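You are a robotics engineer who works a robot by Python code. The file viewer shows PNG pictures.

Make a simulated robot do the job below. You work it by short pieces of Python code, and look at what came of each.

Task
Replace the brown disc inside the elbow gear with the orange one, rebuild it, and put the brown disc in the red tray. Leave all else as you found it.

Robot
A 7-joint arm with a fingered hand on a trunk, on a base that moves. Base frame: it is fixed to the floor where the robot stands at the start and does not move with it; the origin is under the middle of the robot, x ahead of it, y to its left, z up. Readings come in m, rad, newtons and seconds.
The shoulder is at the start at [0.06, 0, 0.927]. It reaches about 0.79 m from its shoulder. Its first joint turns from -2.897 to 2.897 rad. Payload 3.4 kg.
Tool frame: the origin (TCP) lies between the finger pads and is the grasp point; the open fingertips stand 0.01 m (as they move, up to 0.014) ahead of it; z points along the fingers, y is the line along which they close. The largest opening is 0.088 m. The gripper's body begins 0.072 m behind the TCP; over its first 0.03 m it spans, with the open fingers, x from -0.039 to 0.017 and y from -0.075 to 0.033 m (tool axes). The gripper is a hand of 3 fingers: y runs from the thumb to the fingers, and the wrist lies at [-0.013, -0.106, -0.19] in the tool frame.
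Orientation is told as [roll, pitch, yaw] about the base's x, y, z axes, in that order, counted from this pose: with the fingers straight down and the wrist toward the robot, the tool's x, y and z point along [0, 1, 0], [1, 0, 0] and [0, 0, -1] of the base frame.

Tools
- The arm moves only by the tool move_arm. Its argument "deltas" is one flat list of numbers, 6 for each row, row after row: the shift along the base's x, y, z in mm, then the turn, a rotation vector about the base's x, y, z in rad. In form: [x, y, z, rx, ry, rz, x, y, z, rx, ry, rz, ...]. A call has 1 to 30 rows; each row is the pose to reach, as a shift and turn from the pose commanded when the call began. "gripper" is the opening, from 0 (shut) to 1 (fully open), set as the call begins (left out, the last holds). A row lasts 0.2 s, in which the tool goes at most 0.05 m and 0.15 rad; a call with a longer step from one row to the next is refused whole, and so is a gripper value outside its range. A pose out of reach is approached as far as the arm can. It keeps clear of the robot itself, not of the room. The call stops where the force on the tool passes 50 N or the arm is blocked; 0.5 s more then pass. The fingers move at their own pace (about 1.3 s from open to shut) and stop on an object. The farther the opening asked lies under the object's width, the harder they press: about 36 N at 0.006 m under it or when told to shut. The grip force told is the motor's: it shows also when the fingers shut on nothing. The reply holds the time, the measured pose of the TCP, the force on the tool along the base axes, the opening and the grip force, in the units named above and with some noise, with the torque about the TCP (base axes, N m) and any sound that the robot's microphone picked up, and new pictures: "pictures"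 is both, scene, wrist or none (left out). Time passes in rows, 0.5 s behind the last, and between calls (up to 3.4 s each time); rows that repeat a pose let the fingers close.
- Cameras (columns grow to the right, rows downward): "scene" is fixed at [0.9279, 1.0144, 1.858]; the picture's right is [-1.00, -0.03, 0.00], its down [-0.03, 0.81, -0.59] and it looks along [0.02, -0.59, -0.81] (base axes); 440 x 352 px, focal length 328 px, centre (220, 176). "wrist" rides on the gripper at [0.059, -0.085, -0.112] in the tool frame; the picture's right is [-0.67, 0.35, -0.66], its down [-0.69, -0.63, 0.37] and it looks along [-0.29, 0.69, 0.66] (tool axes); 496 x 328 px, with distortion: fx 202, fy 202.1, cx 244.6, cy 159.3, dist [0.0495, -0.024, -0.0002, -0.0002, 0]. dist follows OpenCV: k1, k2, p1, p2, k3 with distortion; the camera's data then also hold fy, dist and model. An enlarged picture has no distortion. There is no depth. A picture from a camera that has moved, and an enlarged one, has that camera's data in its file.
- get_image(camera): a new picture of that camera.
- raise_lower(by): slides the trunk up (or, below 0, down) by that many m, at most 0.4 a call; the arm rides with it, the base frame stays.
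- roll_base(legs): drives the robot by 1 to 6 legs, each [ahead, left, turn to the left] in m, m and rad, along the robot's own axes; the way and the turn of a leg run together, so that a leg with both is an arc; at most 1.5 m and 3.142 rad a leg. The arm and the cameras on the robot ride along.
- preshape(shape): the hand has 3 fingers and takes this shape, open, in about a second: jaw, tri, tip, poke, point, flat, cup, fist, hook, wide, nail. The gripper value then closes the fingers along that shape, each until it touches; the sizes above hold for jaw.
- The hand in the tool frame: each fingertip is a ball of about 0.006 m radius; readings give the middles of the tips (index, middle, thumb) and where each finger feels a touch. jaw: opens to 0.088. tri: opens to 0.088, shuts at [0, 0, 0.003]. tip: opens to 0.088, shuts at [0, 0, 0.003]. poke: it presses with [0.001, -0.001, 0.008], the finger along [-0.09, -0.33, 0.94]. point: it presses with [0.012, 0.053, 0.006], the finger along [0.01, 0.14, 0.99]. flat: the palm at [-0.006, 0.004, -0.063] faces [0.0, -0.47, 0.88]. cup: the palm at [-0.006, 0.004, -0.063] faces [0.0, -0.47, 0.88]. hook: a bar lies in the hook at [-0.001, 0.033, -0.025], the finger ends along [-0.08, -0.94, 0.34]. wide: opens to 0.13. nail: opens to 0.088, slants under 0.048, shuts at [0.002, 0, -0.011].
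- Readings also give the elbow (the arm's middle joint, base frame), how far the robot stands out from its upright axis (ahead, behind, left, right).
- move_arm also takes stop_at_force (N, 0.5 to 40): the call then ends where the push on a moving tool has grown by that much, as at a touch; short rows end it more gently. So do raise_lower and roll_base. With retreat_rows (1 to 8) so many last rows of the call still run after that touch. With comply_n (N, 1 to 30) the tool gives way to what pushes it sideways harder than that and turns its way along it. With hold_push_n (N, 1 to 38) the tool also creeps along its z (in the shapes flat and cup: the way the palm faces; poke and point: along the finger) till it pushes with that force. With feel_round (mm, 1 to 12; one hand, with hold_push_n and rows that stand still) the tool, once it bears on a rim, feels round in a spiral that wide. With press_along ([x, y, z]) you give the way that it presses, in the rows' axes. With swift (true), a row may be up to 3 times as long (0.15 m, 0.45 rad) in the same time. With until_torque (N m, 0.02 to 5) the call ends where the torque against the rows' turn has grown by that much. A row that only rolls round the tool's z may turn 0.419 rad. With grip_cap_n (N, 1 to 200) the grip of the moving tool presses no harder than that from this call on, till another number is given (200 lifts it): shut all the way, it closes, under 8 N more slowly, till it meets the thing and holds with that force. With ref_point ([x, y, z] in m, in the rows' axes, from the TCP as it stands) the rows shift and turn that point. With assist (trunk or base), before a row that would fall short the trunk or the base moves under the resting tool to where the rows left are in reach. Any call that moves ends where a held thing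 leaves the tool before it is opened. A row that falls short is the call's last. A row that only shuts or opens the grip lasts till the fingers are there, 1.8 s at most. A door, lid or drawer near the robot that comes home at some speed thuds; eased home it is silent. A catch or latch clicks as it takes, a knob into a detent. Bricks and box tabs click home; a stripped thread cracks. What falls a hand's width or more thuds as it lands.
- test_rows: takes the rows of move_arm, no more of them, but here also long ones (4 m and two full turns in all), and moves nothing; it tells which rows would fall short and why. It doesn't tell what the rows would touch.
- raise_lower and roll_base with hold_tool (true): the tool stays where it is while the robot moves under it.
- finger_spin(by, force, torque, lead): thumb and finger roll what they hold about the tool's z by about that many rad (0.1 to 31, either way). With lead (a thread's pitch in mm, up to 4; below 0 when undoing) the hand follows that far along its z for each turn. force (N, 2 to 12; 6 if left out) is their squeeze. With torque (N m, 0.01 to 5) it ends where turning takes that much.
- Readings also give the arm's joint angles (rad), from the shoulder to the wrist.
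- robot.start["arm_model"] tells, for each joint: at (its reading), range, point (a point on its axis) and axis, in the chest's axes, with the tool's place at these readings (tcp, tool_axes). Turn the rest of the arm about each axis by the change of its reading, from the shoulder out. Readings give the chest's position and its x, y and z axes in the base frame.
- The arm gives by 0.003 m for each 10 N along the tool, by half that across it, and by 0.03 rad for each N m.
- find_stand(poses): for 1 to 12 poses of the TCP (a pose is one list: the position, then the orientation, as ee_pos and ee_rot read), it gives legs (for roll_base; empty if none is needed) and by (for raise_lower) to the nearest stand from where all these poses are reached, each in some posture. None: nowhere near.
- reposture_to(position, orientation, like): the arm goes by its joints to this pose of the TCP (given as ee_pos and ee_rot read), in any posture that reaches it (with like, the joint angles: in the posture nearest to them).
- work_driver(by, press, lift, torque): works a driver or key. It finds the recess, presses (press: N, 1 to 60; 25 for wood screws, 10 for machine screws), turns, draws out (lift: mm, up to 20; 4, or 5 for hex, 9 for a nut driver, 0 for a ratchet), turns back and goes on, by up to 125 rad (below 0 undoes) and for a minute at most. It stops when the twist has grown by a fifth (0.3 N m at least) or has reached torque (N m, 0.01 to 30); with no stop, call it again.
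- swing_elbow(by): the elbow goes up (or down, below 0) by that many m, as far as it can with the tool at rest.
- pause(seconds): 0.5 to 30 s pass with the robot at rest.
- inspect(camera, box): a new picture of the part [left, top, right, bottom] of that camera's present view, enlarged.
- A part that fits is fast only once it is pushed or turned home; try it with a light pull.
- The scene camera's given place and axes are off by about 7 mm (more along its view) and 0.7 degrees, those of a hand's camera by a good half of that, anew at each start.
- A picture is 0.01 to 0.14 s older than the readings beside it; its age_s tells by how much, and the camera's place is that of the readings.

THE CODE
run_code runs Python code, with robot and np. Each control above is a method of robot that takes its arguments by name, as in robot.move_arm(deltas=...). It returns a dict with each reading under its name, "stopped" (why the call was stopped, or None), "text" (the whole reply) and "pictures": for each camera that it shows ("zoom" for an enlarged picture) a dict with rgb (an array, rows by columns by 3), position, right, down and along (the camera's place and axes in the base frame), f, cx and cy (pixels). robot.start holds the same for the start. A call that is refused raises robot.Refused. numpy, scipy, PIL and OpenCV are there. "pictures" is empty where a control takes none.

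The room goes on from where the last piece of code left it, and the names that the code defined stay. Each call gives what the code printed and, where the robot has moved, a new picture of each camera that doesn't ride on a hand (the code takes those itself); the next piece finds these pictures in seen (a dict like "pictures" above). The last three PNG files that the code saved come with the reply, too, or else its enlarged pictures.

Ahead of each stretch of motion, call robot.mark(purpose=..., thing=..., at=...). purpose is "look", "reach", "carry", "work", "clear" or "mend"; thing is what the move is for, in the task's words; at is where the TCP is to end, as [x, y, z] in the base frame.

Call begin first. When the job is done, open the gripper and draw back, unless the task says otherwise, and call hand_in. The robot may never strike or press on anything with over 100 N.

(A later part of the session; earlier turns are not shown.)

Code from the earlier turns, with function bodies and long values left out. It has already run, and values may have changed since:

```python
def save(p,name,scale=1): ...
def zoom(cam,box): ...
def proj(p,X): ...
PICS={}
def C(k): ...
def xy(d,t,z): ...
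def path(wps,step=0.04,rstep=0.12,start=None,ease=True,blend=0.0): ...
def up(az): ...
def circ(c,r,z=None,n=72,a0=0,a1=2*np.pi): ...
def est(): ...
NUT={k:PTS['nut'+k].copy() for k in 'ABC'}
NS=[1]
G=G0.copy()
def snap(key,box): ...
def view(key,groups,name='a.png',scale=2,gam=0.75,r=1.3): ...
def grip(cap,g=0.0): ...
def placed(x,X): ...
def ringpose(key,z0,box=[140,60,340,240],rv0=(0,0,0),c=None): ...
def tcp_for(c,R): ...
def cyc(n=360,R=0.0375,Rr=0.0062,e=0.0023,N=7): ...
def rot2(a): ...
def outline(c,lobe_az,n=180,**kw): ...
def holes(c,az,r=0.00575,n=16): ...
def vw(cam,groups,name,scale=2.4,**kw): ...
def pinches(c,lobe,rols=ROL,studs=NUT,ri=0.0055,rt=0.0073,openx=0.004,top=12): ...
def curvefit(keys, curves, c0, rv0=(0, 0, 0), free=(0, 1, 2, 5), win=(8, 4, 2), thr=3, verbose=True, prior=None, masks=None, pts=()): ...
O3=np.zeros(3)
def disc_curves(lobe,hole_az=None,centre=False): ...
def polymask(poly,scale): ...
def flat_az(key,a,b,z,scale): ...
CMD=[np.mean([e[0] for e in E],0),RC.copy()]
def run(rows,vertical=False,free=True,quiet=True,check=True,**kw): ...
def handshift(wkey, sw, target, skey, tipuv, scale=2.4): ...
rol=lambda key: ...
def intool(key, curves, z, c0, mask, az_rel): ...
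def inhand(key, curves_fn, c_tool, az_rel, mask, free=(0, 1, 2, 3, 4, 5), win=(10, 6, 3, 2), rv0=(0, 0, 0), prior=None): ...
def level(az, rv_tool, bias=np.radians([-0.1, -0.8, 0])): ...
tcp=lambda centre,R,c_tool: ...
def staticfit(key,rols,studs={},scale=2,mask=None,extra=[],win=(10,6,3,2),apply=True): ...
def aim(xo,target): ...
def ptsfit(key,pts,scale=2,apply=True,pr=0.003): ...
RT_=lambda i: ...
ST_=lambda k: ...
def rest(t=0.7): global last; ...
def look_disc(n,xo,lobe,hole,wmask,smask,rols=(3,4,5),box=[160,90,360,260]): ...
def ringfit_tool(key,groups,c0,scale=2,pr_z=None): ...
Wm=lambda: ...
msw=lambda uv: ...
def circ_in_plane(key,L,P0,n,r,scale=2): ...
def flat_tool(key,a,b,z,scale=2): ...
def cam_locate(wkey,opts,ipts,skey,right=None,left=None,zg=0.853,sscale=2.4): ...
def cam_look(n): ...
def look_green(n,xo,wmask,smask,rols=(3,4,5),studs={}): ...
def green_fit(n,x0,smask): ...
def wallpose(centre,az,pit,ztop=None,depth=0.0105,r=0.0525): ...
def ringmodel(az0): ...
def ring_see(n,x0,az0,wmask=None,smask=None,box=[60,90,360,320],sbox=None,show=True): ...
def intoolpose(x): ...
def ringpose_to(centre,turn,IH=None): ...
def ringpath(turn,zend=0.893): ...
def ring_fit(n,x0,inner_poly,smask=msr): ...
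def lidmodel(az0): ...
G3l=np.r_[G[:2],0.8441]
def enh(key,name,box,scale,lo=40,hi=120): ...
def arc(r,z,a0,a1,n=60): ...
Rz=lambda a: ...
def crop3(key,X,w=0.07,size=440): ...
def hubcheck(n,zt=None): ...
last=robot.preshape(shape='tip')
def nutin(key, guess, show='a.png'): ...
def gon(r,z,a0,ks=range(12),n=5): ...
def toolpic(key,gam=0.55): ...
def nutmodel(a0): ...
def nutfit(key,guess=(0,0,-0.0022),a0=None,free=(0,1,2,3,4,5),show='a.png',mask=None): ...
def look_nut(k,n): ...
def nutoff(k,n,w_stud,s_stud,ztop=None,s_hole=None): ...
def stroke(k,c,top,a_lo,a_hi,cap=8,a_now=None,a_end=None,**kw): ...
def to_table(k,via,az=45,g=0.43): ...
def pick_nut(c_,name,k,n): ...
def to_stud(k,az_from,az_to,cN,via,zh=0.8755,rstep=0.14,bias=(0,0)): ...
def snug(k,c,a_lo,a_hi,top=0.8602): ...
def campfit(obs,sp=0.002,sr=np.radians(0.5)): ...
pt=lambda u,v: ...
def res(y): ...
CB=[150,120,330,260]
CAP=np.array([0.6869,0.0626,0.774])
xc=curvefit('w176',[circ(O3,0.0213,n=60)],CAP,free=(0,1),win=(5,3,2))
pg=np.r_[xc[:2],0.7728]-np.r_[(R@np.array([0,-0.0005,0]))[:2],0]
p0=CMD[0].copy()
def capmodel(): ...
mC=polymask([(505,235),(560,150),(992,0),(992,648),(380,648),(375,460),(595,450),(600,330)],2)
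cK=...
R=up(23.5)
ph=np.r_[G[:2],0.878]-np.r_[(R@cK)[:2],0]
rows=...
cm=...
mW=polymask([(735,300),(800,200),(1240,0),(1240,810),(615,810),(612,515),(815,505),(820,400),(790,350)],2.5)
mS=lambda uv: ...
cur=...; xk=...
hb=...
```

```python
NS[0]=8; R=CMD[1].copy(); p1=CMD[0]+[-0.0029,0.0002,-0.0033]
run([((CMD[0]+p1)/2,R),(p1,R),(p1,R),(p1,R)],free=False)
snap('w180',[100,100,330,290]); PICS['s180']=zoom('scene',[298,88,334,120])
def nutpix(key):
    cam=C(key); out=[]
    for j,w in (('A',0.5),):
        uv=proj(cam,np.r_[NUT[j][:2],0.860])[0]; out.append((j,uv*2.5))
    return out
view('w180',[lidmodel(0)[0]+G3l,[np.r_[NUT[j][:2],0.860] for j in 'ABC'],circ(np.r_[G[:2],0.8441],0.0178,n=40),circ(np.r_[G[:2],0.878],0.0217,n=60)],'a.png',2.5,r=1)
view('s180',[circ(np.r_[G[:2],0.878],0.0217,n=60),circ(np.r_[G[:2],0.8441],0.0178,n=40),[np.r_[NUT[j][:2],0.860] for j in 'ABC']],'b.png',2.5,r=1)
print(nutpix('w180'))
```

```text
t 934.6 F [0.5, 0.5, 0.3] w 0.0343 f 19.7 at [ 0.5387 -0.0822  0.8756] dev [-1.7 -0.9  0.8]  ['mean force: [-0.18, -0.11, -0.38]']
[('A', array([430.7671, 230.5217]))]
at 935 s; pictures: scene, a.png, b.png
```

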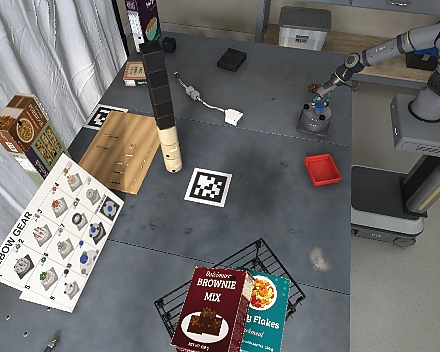

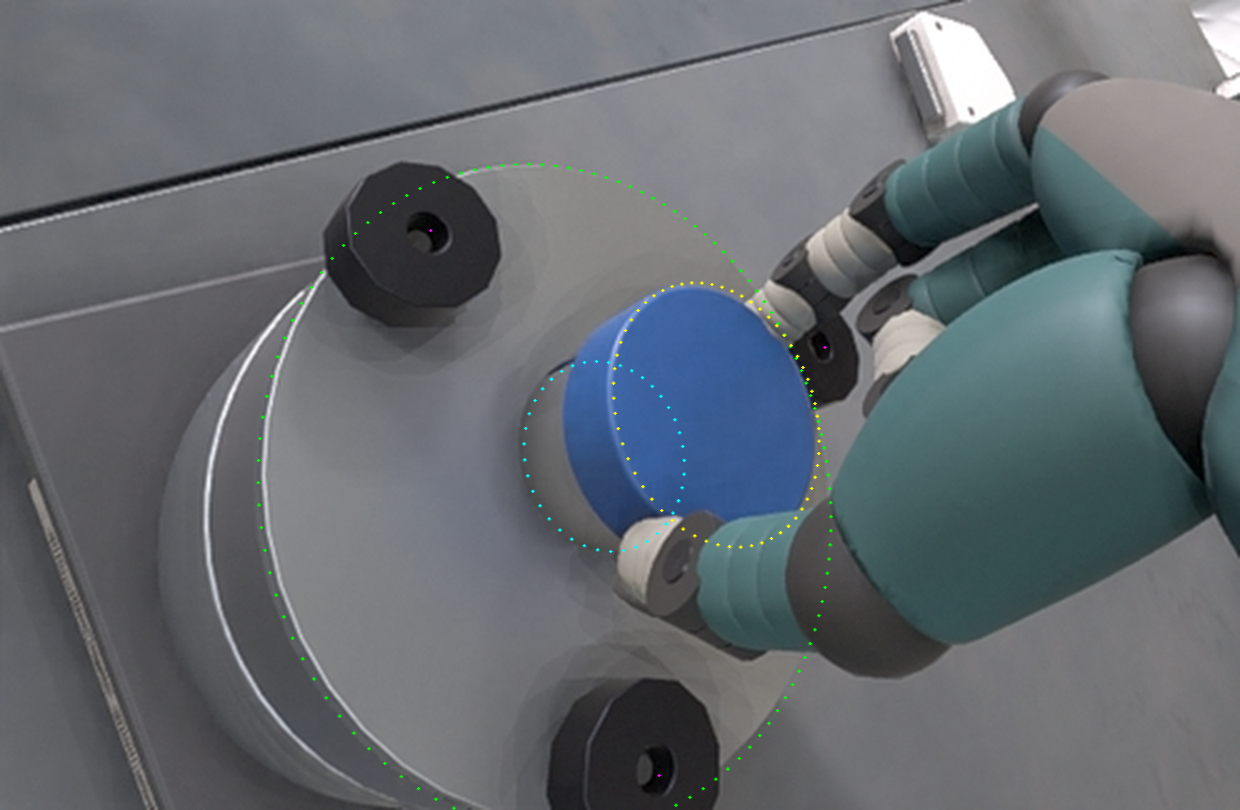

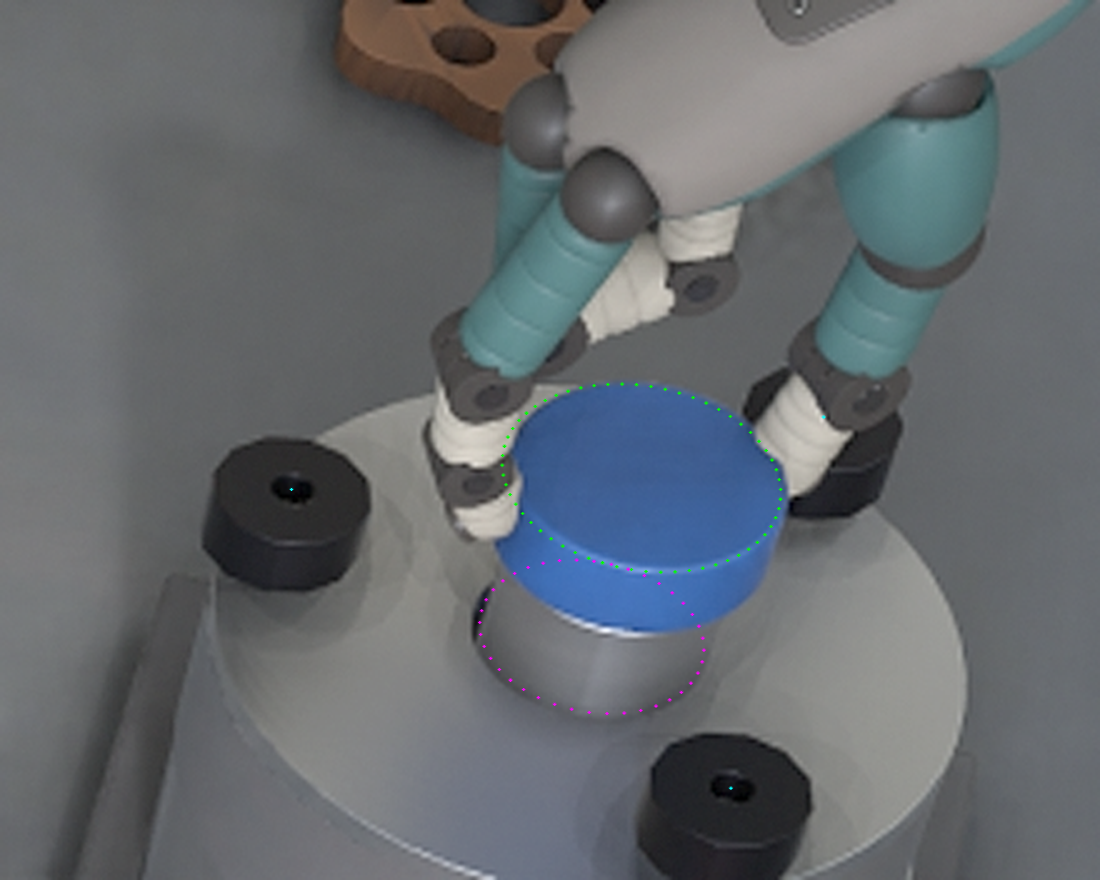

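```python
rest(0.5)
snap('w180',[100,100,330,290]); PICS['s180']=zoom('scene',[298,88,334,120])
cm=campfit([('w180',np.r_[NUT['A'][:2],0.860],np.array([429,234])/2.5,0.5),('w180',np.r_[NUT['C'][:2],0.860],np.array([657,769])/2.5,0.7),('w180',np.r_[NUT['B'][:2],0.860],np.array([821,347])/2.5,0.7)])
PICS['q_']=cm('w180')
mS=lambda uv: not (uv[0]<528/2.5 or uv[0]>750/2.5 and uv[1]<505/2.5)
cur={'q_':[circ(O3,0.0217,n=60),arc(0.0219,-0.0135,115,195,20)],'s180':[circ(O3,0.0217,n=60),arc(0.0219,-0.0135,30,60,8),arc(0.0219,-0.0135,120,170,12)]}
xk=curvefit(['q_','s180'],cur,np.r_[G[:2]+[-0.001,0],0.878],free=(0,1,2,3,4),win=(6,4,2),masks={'q_':mW,'s180':mS},prior=[0.01,0.01,0.01,0.03,0.03,1])
print('offset mm',((xk[:2]-G[:2])*1000).round(2), est()[0]-CMD[0])
view('q_',[placed(xk,np.vstack(cur['q_'])),[np.r_[NUT[j][:2],0.860] for j in 'ABC']],'a.png',2.5,r=1); view('s180',[placed(xk,np.vstack(cur['s180']))],'b.png',2.5,r=1)
```

```text
shift mm [-0.94 -0.01  1.86] deg [ 0.2   0.06 -0.22] [ 0.2 -0.2 -0.1  0.4 -0.1 -0.2 -0.5 -0.   0.9  0.4  0.1 -0.4]
['q_', 's180'] n 114 med 0.37 c [ 0.5379 -0.0786  0.8783] dc mm [0.19 0.12 0.34] rv deg [ 1.69 -0.13  0.  ]
offset mm [-0.81  0.12] [-0.0016 -0.0009  0.0008]
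at 935 s; pictures: scene, a.png, b.png
```

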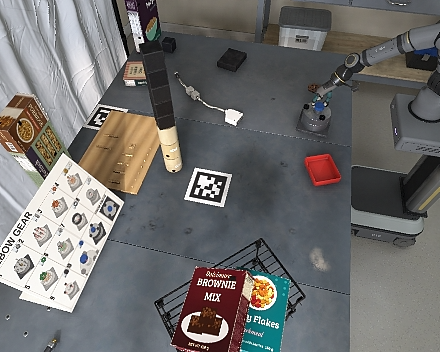

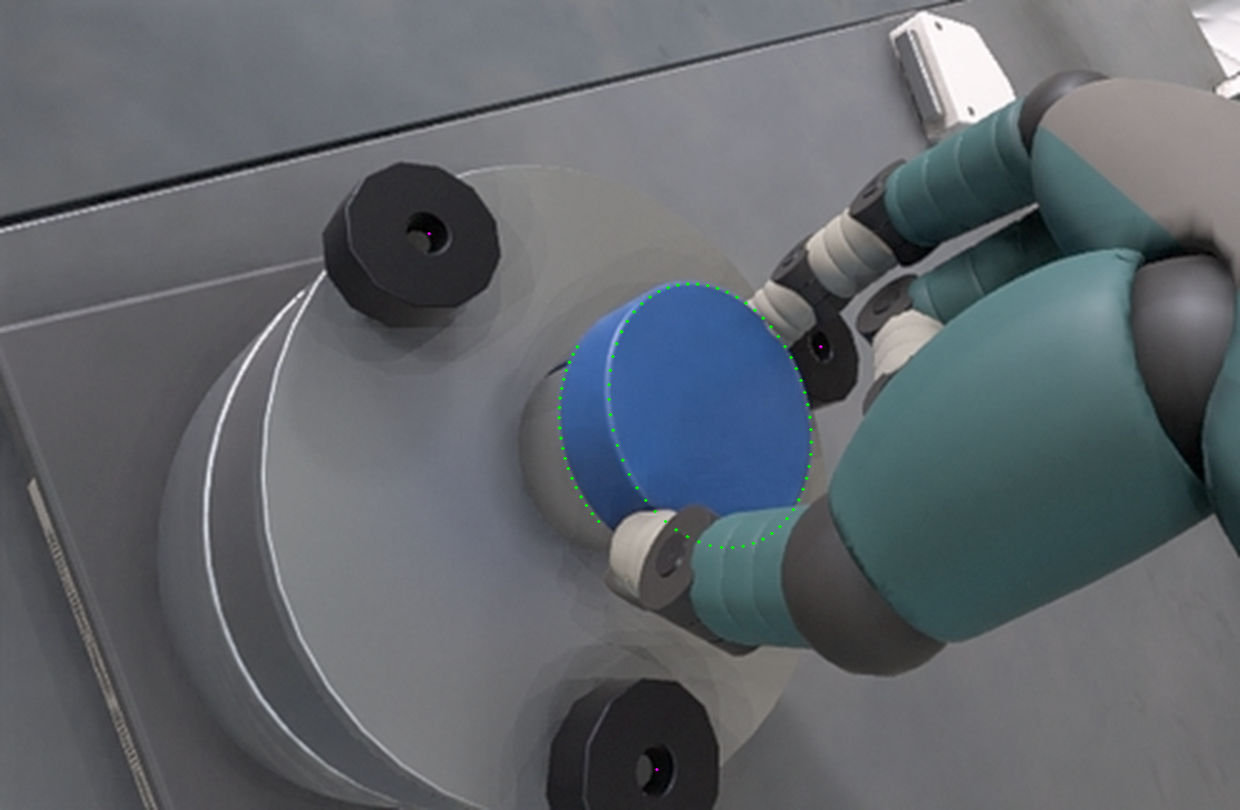

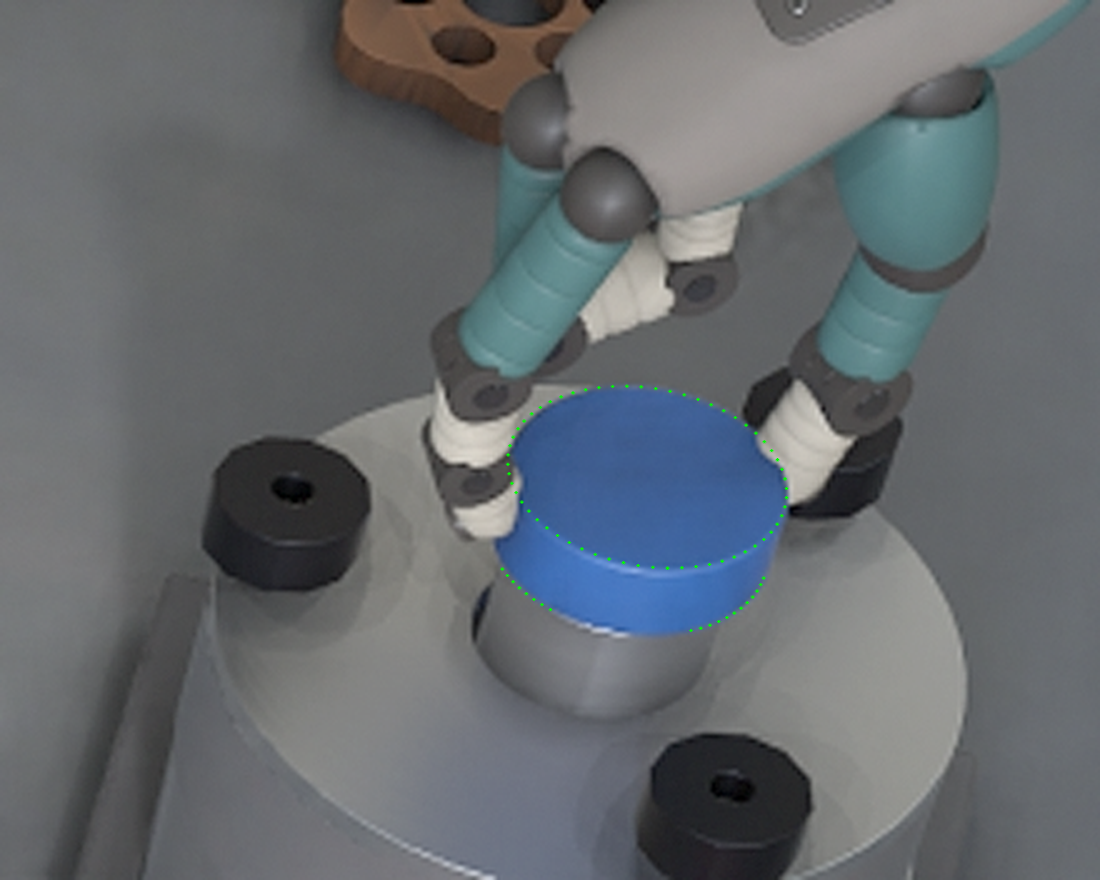

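```python
robot.mark(purpose='work',thing='blue cap',at=[float(G[0]),float(G[1]),0.862])
R=CMD[1].copy(); p1=CMD[0]+[0.0006,-0.0001,0]; z0=est()[0][2]
rows=[(p1+[0,0,-dz],R) for dz in np.arange(0.0005,0.018,0.0015)]
run(rows,vertical=True,free=False,stop_at_force=5); print('sank',z0-est()[0][2],last['touch'],last['torque'])
def capcheck(n,zg):
    k='s%d'%n; snap('w%d'%n,[100,100,330,290]); PICS[k]=zoom('scene',[298,88,334,120])
    x=curvefit(k,[arc(0.0217,0,50,170,30),arc(0.0217,0,235,335,25)],np.r_[G[:2],zg],free=(0,2,3,4),win=(8,4,2),prior=[0.01,0.01,0.01,0.05,0.05,1])
    save(PICS['w%d'%n],'a.png',2.5); view(k,[placed(x,circ(O3,0.0217,n=60))],'b.png',2.5,r=1); return x
x_=capcheck(181,0.8783-(z0-est()[0][2]))
```

```text
t 938.3 F [0.0, 0.7, 1.5] w 0.0343 f 20.2 at [ 0.5399 -0.081   0.8644] dev [-1.1  0.4  6.5] STOP stopped in row 12: the force on the tool changed by as much as was ask []
sank 0.011293154788492243 [[0.0012, 0.0225, 0.0031], None, [0.0008, -0.0203, 0.0029]] [0.01, -0.02, 0.0]
['s181'] n 59 med 0.24 c [ 0.5379 -0.0787  0.8668] dc mm [-0.81  0.   -0.2 ] rv deg [ 1.39 -0.    0.  ]
at 938 s; pictures: scene, a.png, b.png
```

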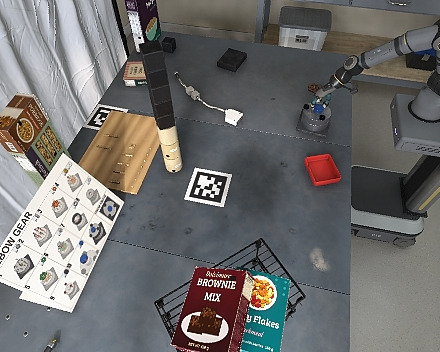

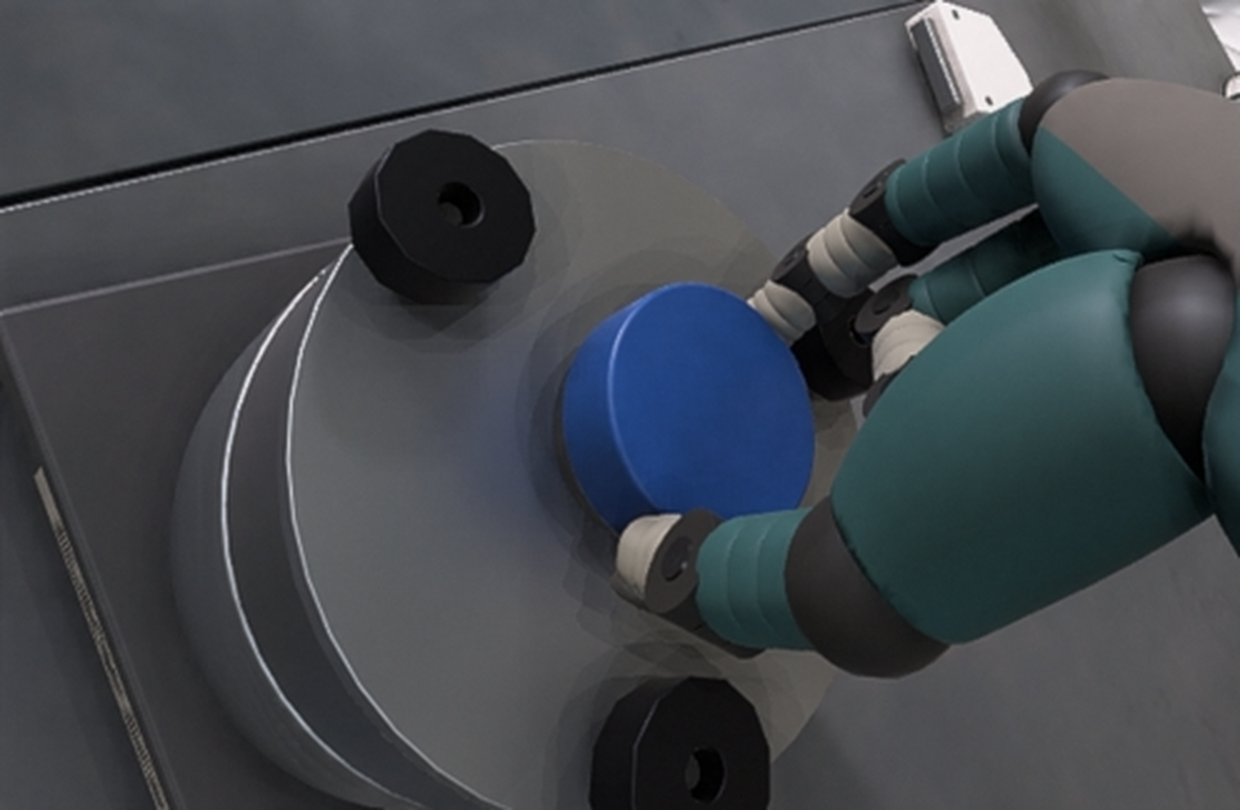

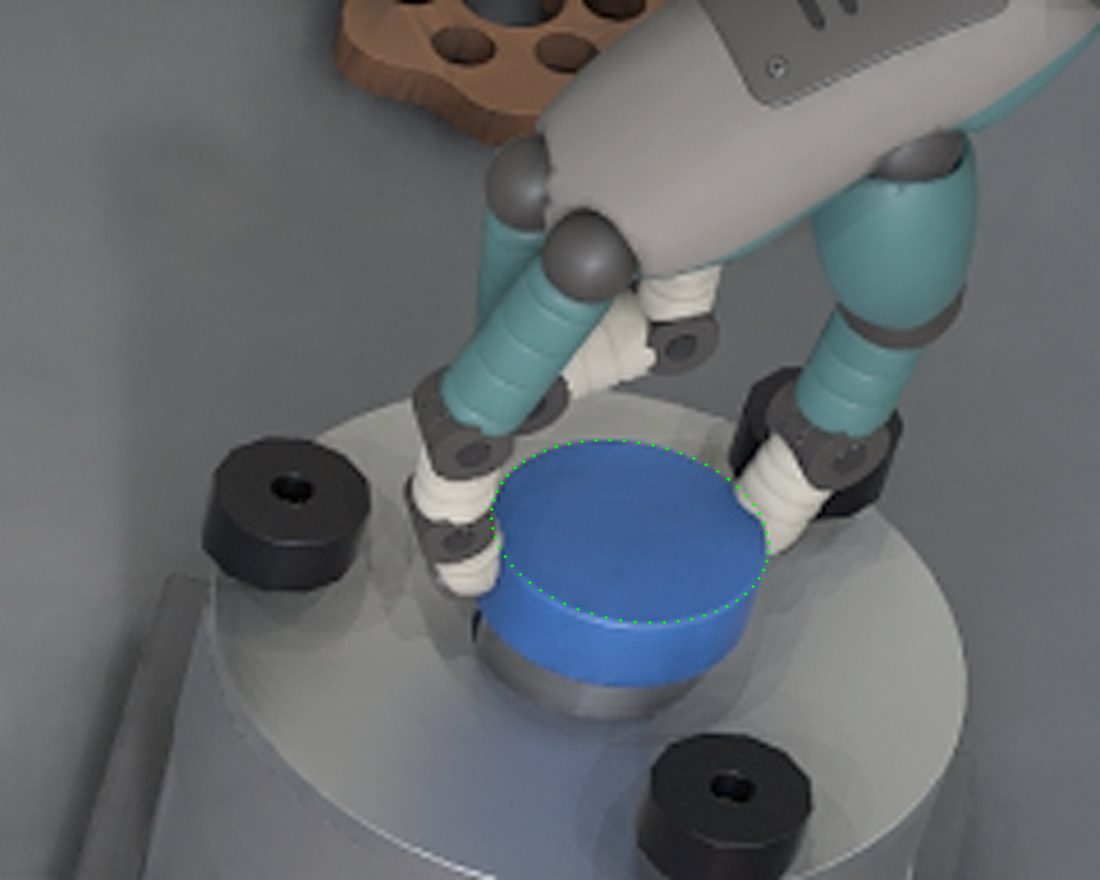

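```python
for k in ['s_17','s_gear']:
    try: curvefit(k,[arc(0.0217,0,50,170,30),arc(0.0217,0,235,335,25)],np.r_[G[:2],0.865],free=(0,2,3,4),win=(4,3,2),prior=[0.01,0.01,0.01,0.05,0.05,1])
    except Exception as ex: print(k,ex)
R=CMD[1].copy(); p1=CMD[0].copy()
rows=[(p1+[0,0,-dz],R) for dz in np.arange(0.001,0.0125,0.001)]
run(rows,vertical=True,free=False,stop_at_force=21); print(last['text'])
x_=capcheck(182,0.8655)
```

```text
['s_17'] n 61 med 0.17 c [ 0.5382 -0.0787  0.8655] dc mm [-0.45  0.    0.5 ] rv deg [ 0.04 -1.83  0.  ]
['s_gear'] n 59 med 0.18 c [ 0.5387 -0.0787  0.8651] dc mm [0.03 0.   0.11] rv deg [-1.26  0.07  0.  ]
  t 941.0 F [-0.2, -0.9, 22.6] w 0.0351 f 20.0 at [ 0.5405 -0.082   0.858 ] dev [-0.5 -0.5  5.6]  ['heard: snap']
time: 941.0
ee_pos: [0.5397, -0.0823, 0.8575]
ee_rot: [0.0, -0.009, 0.205]
force: [-0.2, -0.9, 22.6]
torque: [-0.01, 0.04, 0.02]
grip_width: 0.0351
finger_force: 20.0
shape: tip
fingertips: [[0.0, 0.0233, 0.0026], [-0.0068, -0.0025, -0.0495], [0.0008, -0.0253, 0.002]]
touch: [[0.0004, 0.0211, 0.0028], -, [-0.0001, -0.0223, 0.0021]]
joint angles: [-0.648, 0.478, -0.681, 2.032, -1.66, -0.461, 1.559]
elbow: [0.2223, -0.0195, 1.248]
joints allow a turn about the tool's z of: [0.349, -5.76]
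trunk travel left (down, up): [-0.501, 0.089]
robot x, y, heading: [0.0247, -0.0588, -0.19]
stands out: [0.555, 0.261, 0.269, 0.266]
chest position: [0.0205, -0.0509, 1.0284]
chest axes: [[0.9822, -0.1877, 0.002], [0.1877, 0.9822, -0.0004], [-0.0019, 0.0008, 1.0]]
heard: snap
stops so far: 1, the hardest at 76 N
['s182'] n 55 med 0.17 c [ 0.5381 -0.0787  0.8657] dc mm [-0.59  0.    0.25] rv deg [ 1.13 -0.6   0.  ]
at 941 s; pictures: scene, a.png, b.png
```

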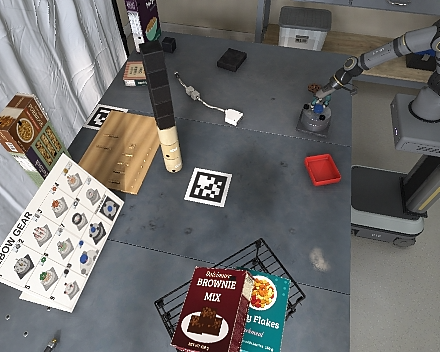

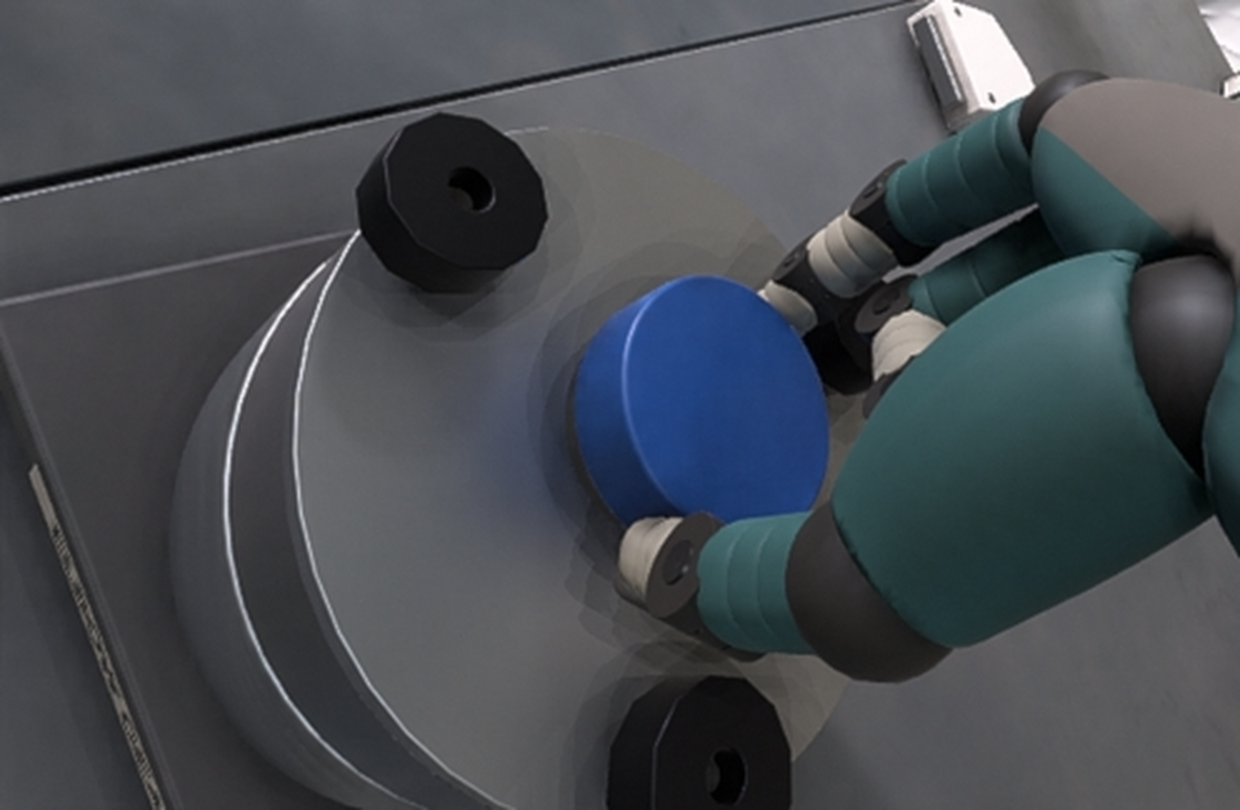

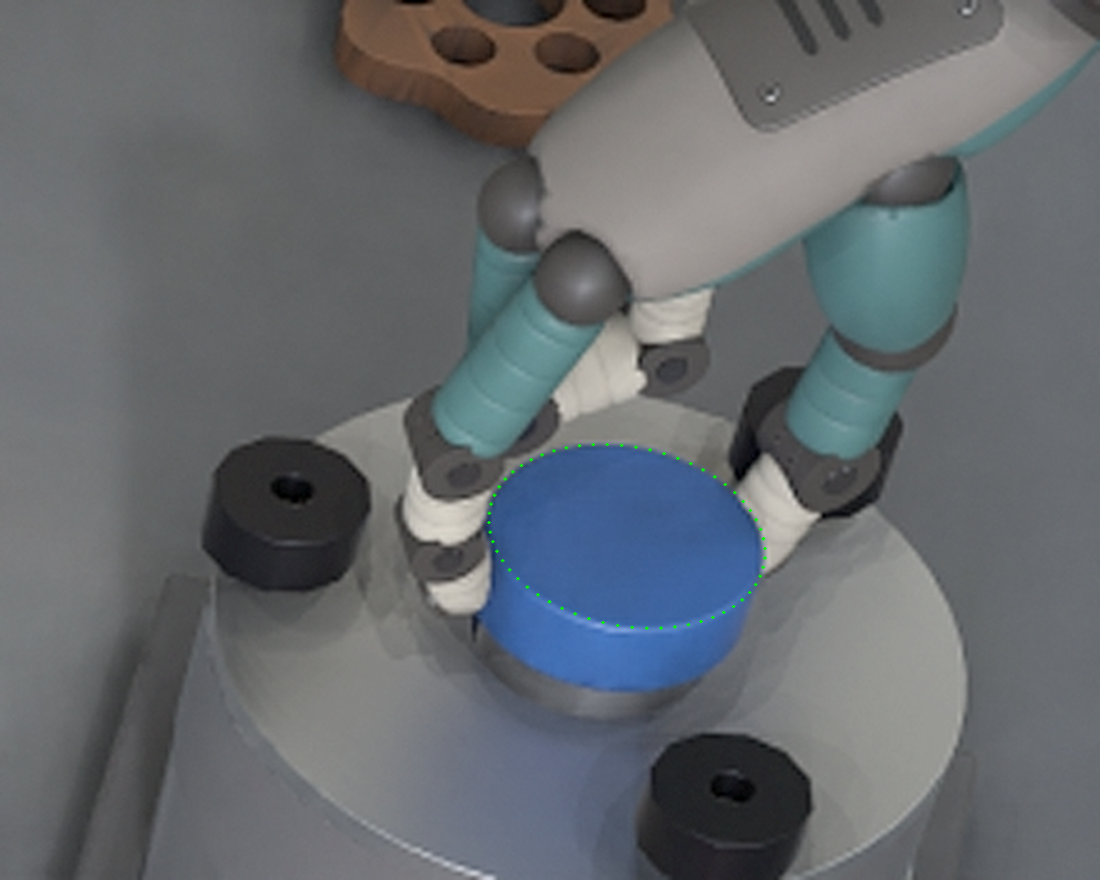

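```python
R=CMD[1].copy(); p1=CMD[0].copy()
run([(p1+[0,0,dz],R) for dz in (0.002,0.004,0.0058)],free=False)
f0=last['force'][2]
r=run([(CMD[0]+[0,0,dz],R) for dz in np.arange(0.0008,0.0066,0.0008)],vertical=True,free=False,stop_at_force=float(max(3,4+f0)))
print([l for l in r['text'].split('\n') if l.startswith(('force','heard','stopped'))])
x_=capcheck(183,0.8657)
```

```text
t 941.9 F [1.2, -0.2, 10.8] w 0.0349 f 20.1 at [ 0.5398 -0.0814  0.8592] dev [-1.2  0.   1. ]  []
  t 943.9 F [0.4, -0.5, -2.1] w 0.035 f 19.9 at [ 0.5397 -0.0813  0.8618] dev [-1.3  0.1 -2.8]  []
['force: [0.4, -0.5, -2.1]']
['s183'] n 55 med 0.19 c [ 0.5375 -0.0787  0.8652] dc mm [-1.16  0.   -0.48] rv deg [-0.73 -1.46  0.  ]
at 944 s; pictures: scene, a.png, b.png
```

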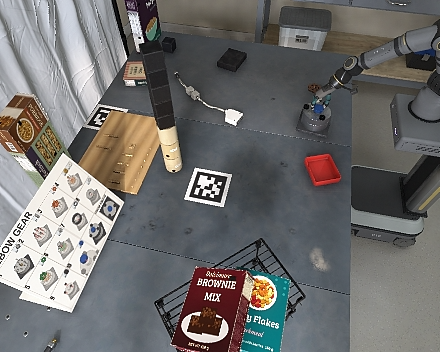

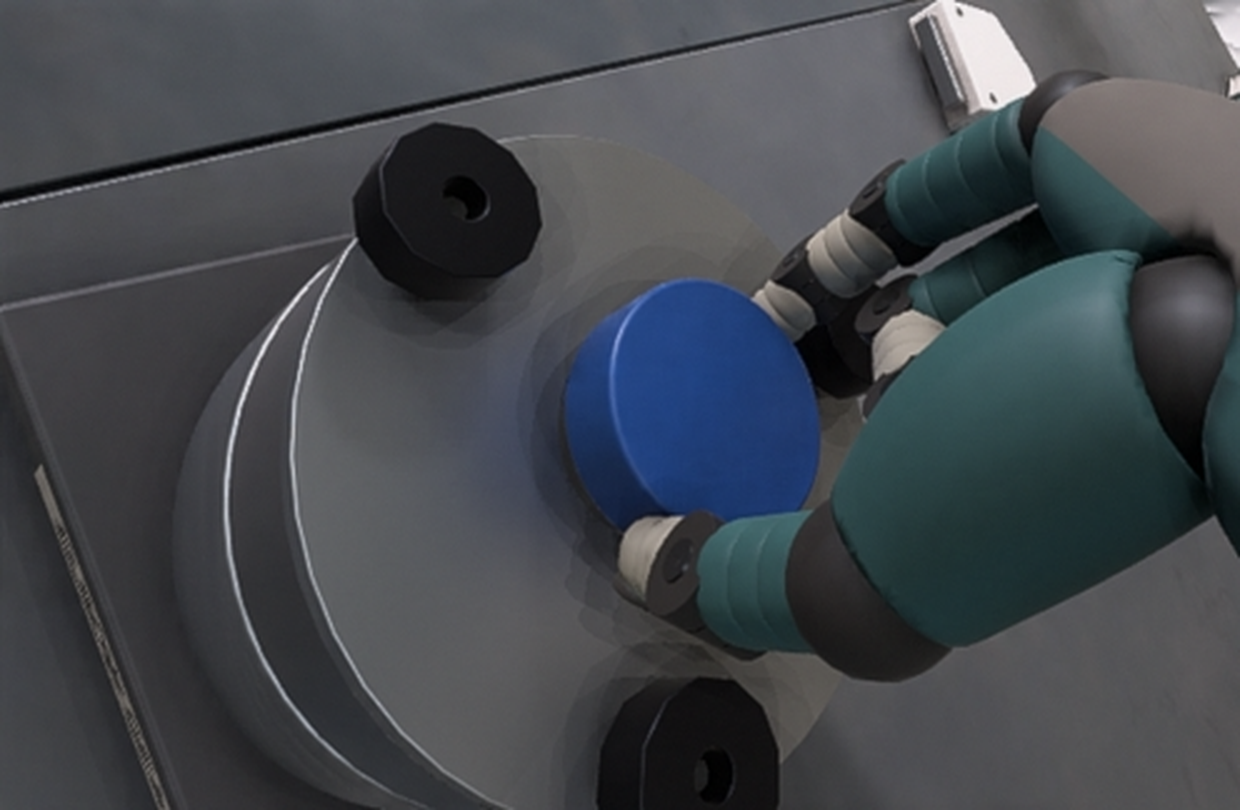

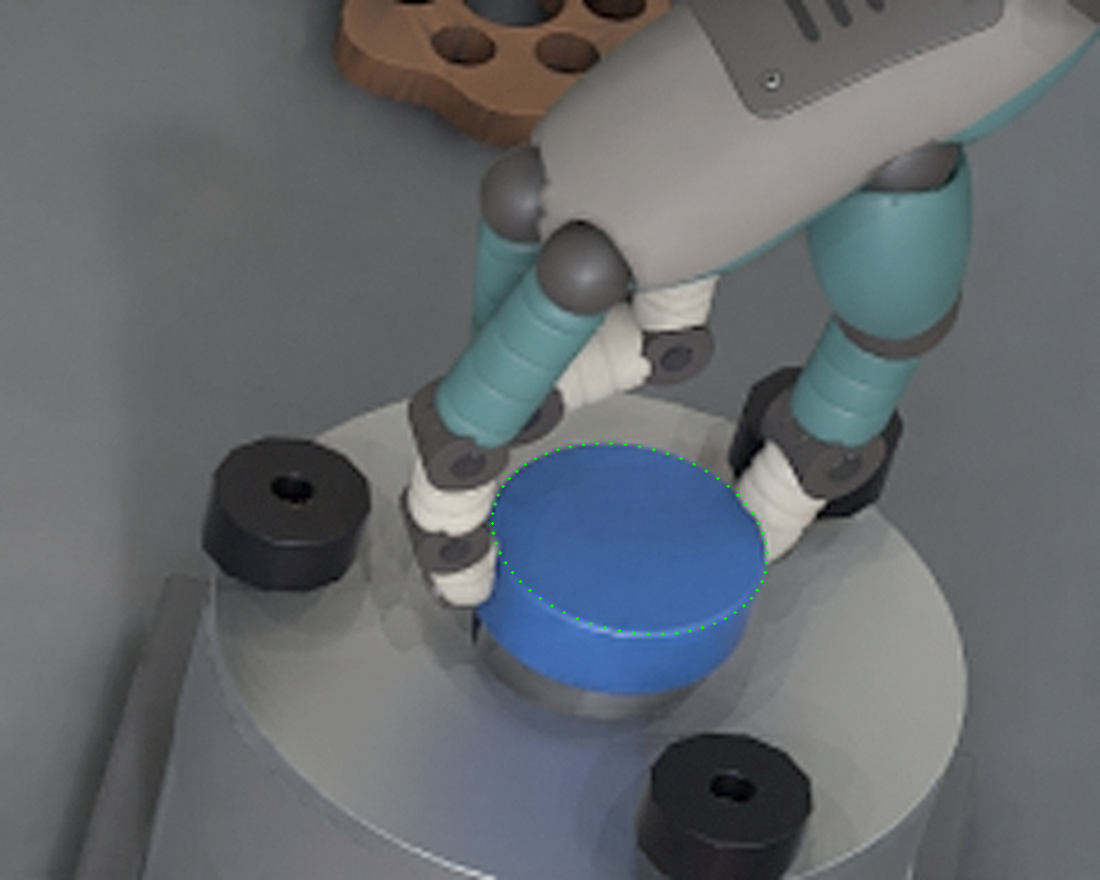

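```python
r=rest(0.8); print([l for l in r['text'].split('\n') if l.startswith(('mean','heard'))])
PICS['s184']=zoom('scene',[300,74,332,100]); PICS['s184t']=zoom('scene',[295,145,350,195])
BR=np.array([0.500,-0.328,0.770])
xb=curvefit('s184',disc_curves(35,5,True),BR,free=(0,1,5),win=(8,5,3,2))
view('s184',[placed(xb,np.vstack(disc_curves(35,5,True)))],'a.png',2,r=1)
TR=[xy(*c_,0.792) for c_ in [(0.569,0.266),(0.465,0.220),(0.417,0.331),(0.520,0.385)]]; print(np.round(TR,4),np.mean(TR,0))
view('s184t',[TR],'b.png',2,r=3)
```

```text
['mean force: [0.91, -0.38, -2.14]']
['s184'] n 259 med 0.67 c [ 0.5021 -0.3286  0.77  ] dc mm [ 2.05 -0.64  0.  ] rv deg [0.   0.   0.87]
[[0.6102 0.1489 0.792 ]
 [0.4992 0.1242 0.792 ]
 [0.474  0.2425 0.792 ]
 [0.5856 0.2752 0.792 ]] [0.5422 0.1977 0.792 ]
at 945 s; pictures: scene, a.png, b.png
```

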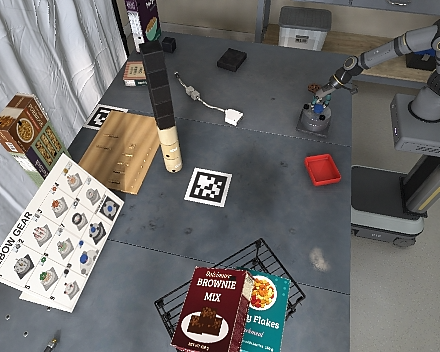

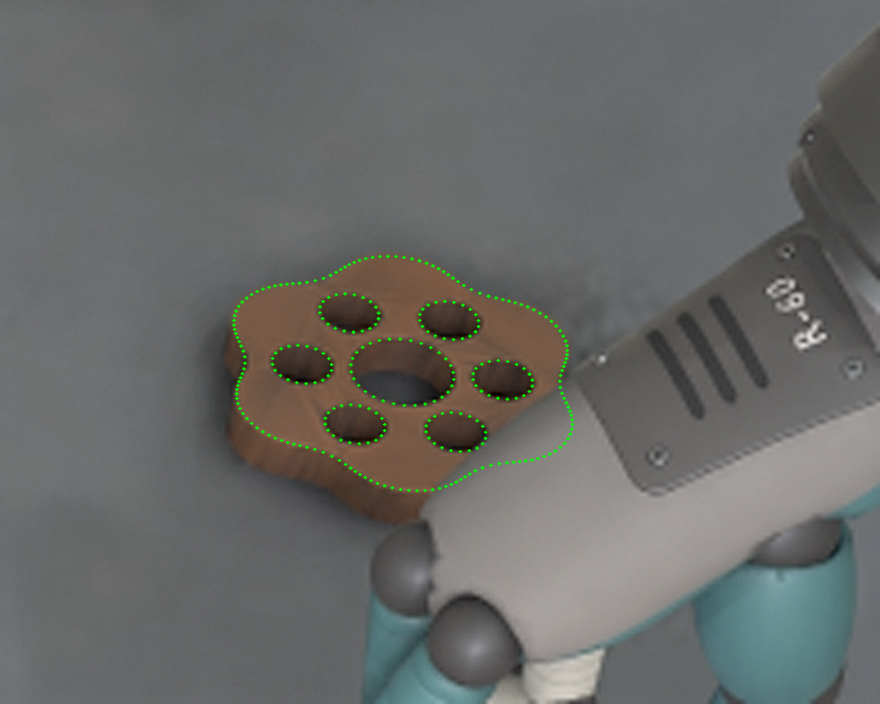

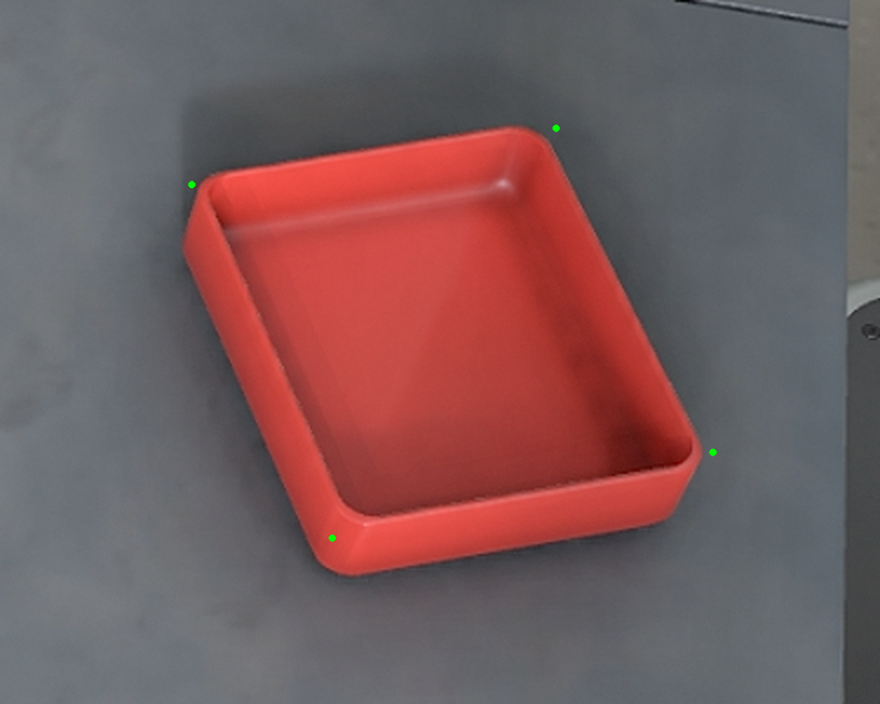

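```python
BR=xb[:3].copy(); azB=65.9; R=up(azB); pb=np.r_[BR[:2],0.7705]
p0,R0_=CMD[0].copy(),CMD[1].copy()
robot.mark(purpose='clear',thing='blue cap',at=[float(p0[0]),float(p0[1]),0.885])
run([(p0-[0,0,0.001],R0_),(p0-[0,0,0.001],R0_),(p0+[0,0,0.004],R0_),(p0+[0,0,0.017],R0_)],gripper=0.6,free=False)
print([l for l in last['text'].split('\n') if l.startswith('heard')]); NS[0]=2
robot.mark(purpose='reach',thing='brown disc',at=[float(v) for v in pb])
rows=path([(np.array([0.537,-0.105,0.893]),up(28)),(np.array([0.52,-0.21,0.88]),up(48)),(pb+[0.003,0.02,0.065],up(64)),(pb+[0,0,0.036],R)],0.035,0.14)+[(pb+[0,0,z],R) for z in (0.025,0.019,0.017,0.017)]
print(len(rows)); run(rows,gripper=0.8)
snap('w185',[120,100,340,290])
view('w185',[placed(xb,np.vstack(disc_curves(35,5,True)))],'a.png',2.5,r=1)
PICS['s185']=zoom('scene',[290,85,345,135]); save(PICS['s185'],'b.png',2)
```

```text
t 946.0 F [-0.5, 0.3, -0.1] w 0.0527 f 0.1 at [ 0.5384 -0.0808  0.8804] dev [-2.6  0.7 -1.2]  []
[]
13
  t 948.9 F [-0.6, -0.4, 0.7] w 0.0689 f 0.2 at [ 0.5019 -0.3303  0.7849] dev [-0.2 -1.6 -2.6]  []
at 949 s; pictures: scene, a.png, b.png
```

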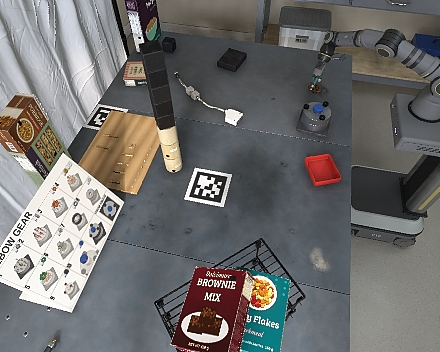

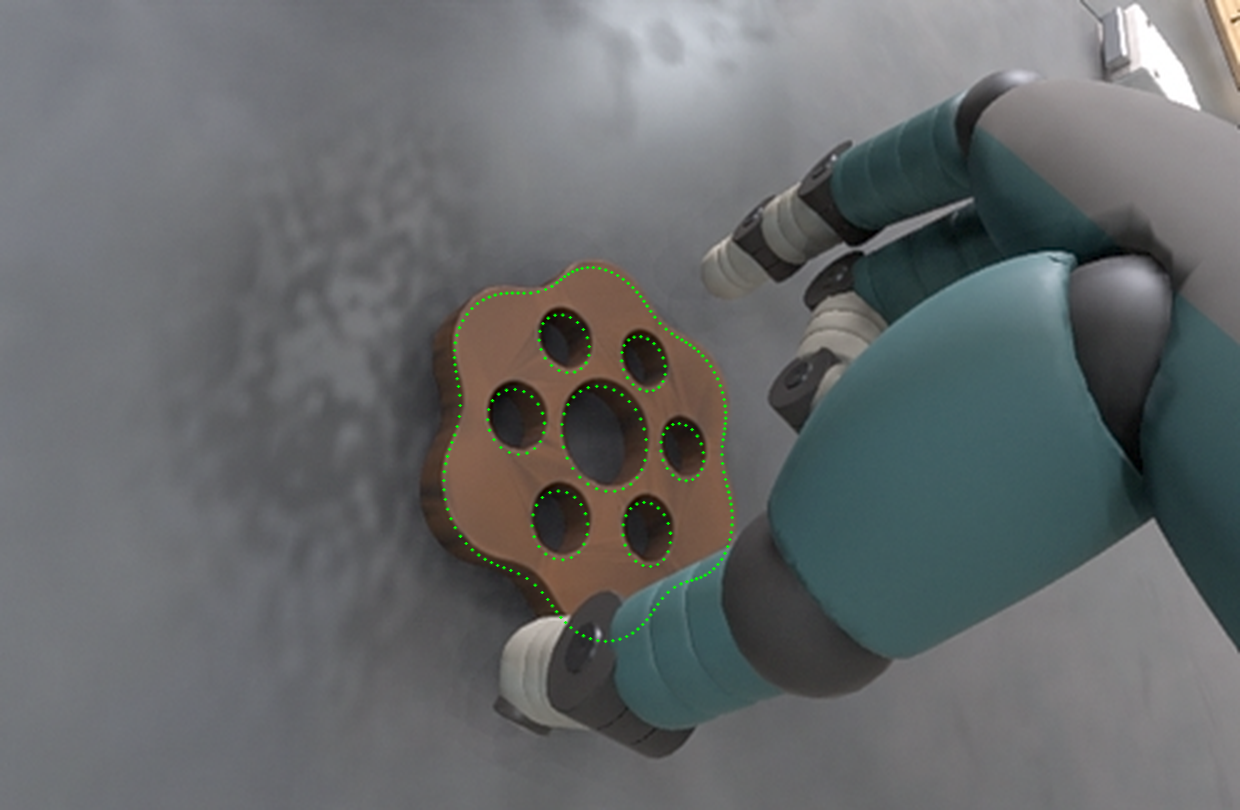

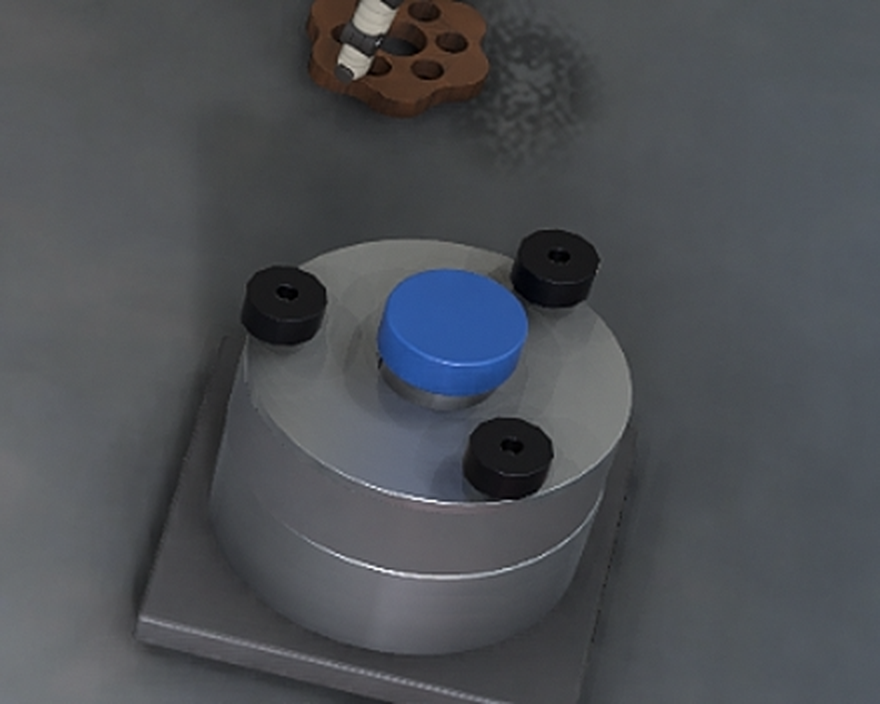

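```python
mB=polymask([(490,610),(620,585),(730,540),(770,490),(1240,400),(1240,810),(490,810)],2.5)
xw=curvefit('w185',disc_curves(35,5,True),xb[:3],xb[3:],free=(0,1,2,5),win=(6,4,2),masks={'w185':mB},prior=[0.01,0.01,0.001,1,1,1])
R=CMD[1].copy(); print('in tool',(R.T@(xw[:3]-CMD[0])*1000).round(1))
pg=np.r_[xw[:2],0.767]-np.r_[(R@np.array([0,-0.001,0]))[:2],0]; NS[0]=8
rows=path([(np.r_[pg[:2],CMD[0][2]-0.005],R),(pg,R)],0.003,ease=False)
r=run(rows,vertical=True,free=False,stop_at_force=4); print(r['touch'])
snap('w186',[120,100,340,290]); save(PICS['w186'],'a.png',2)
if r['stopped'] and CMD[0][2]<0.775:
    p=CMD[0].copy(); r=run([(p,R)],gripper=0,grip_cap_n=6,hold_push_n=3,free=False); CMD[0]=np.r_[p[:2],CMD[0][2]]; CMD[1]=R; NS[0]=8
    print(r['touch'])
    robot.mark(purpose='carry',thing='brown disc',at=[0.5422,0.1977,0.775])
    p=CMD[0].copy(); r=run([(p+[0,0,dz],R) for dz in (0.005,0.012,0.02,0.028)],free=False); print(r['touch'])
    snap('w187',[120,100,340,290]); save(PICS['w187'],'b.png',2)
```

```text
['w185'] n 265 med 0.47 c [ 0.5013 -0.3279  0.7715] dc mm [-0.76  0.77  1.49] rv deg [0.   0.   0.83]
in tool [ 1.3  0.7 15.1]
  t 951.0 F [-0.3, 1.1, 2.1] w 0.0683 f 0.0 at [ 0.501  -0.3263  0.7697] dev [-0.9  0.8  2.7] STOP stopped in row 7: the force on the tool changed by as much as was aske []
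[[0.0016, 0.0445, 0.0088], None, [0.0002, -0.0428, 0.0082]]
  t 952.1 F [0.7, 0.1, 4.8] w 0.0553 f 6.5 at [ 0.5013 -0.3264  0.7696] dev [-0.6  0.7 -0.1]  []
[[0.0015, 0.0334, 0.0061], None, [0.0027, -0.0343, 0.0062]]
  t 953.4 F [0.5, -0.2, 0.2] w 0.0524 f 6.4 at [ 0.5005 -0.3261  0.7947] dev [-1.4  1.  -2.9]  []
[[0.0012, 0.0287, 0.0034], None, [0.0016, -0.0291, 0.0018]]
at 953 s; pictures: scene, a.png, b.png
```

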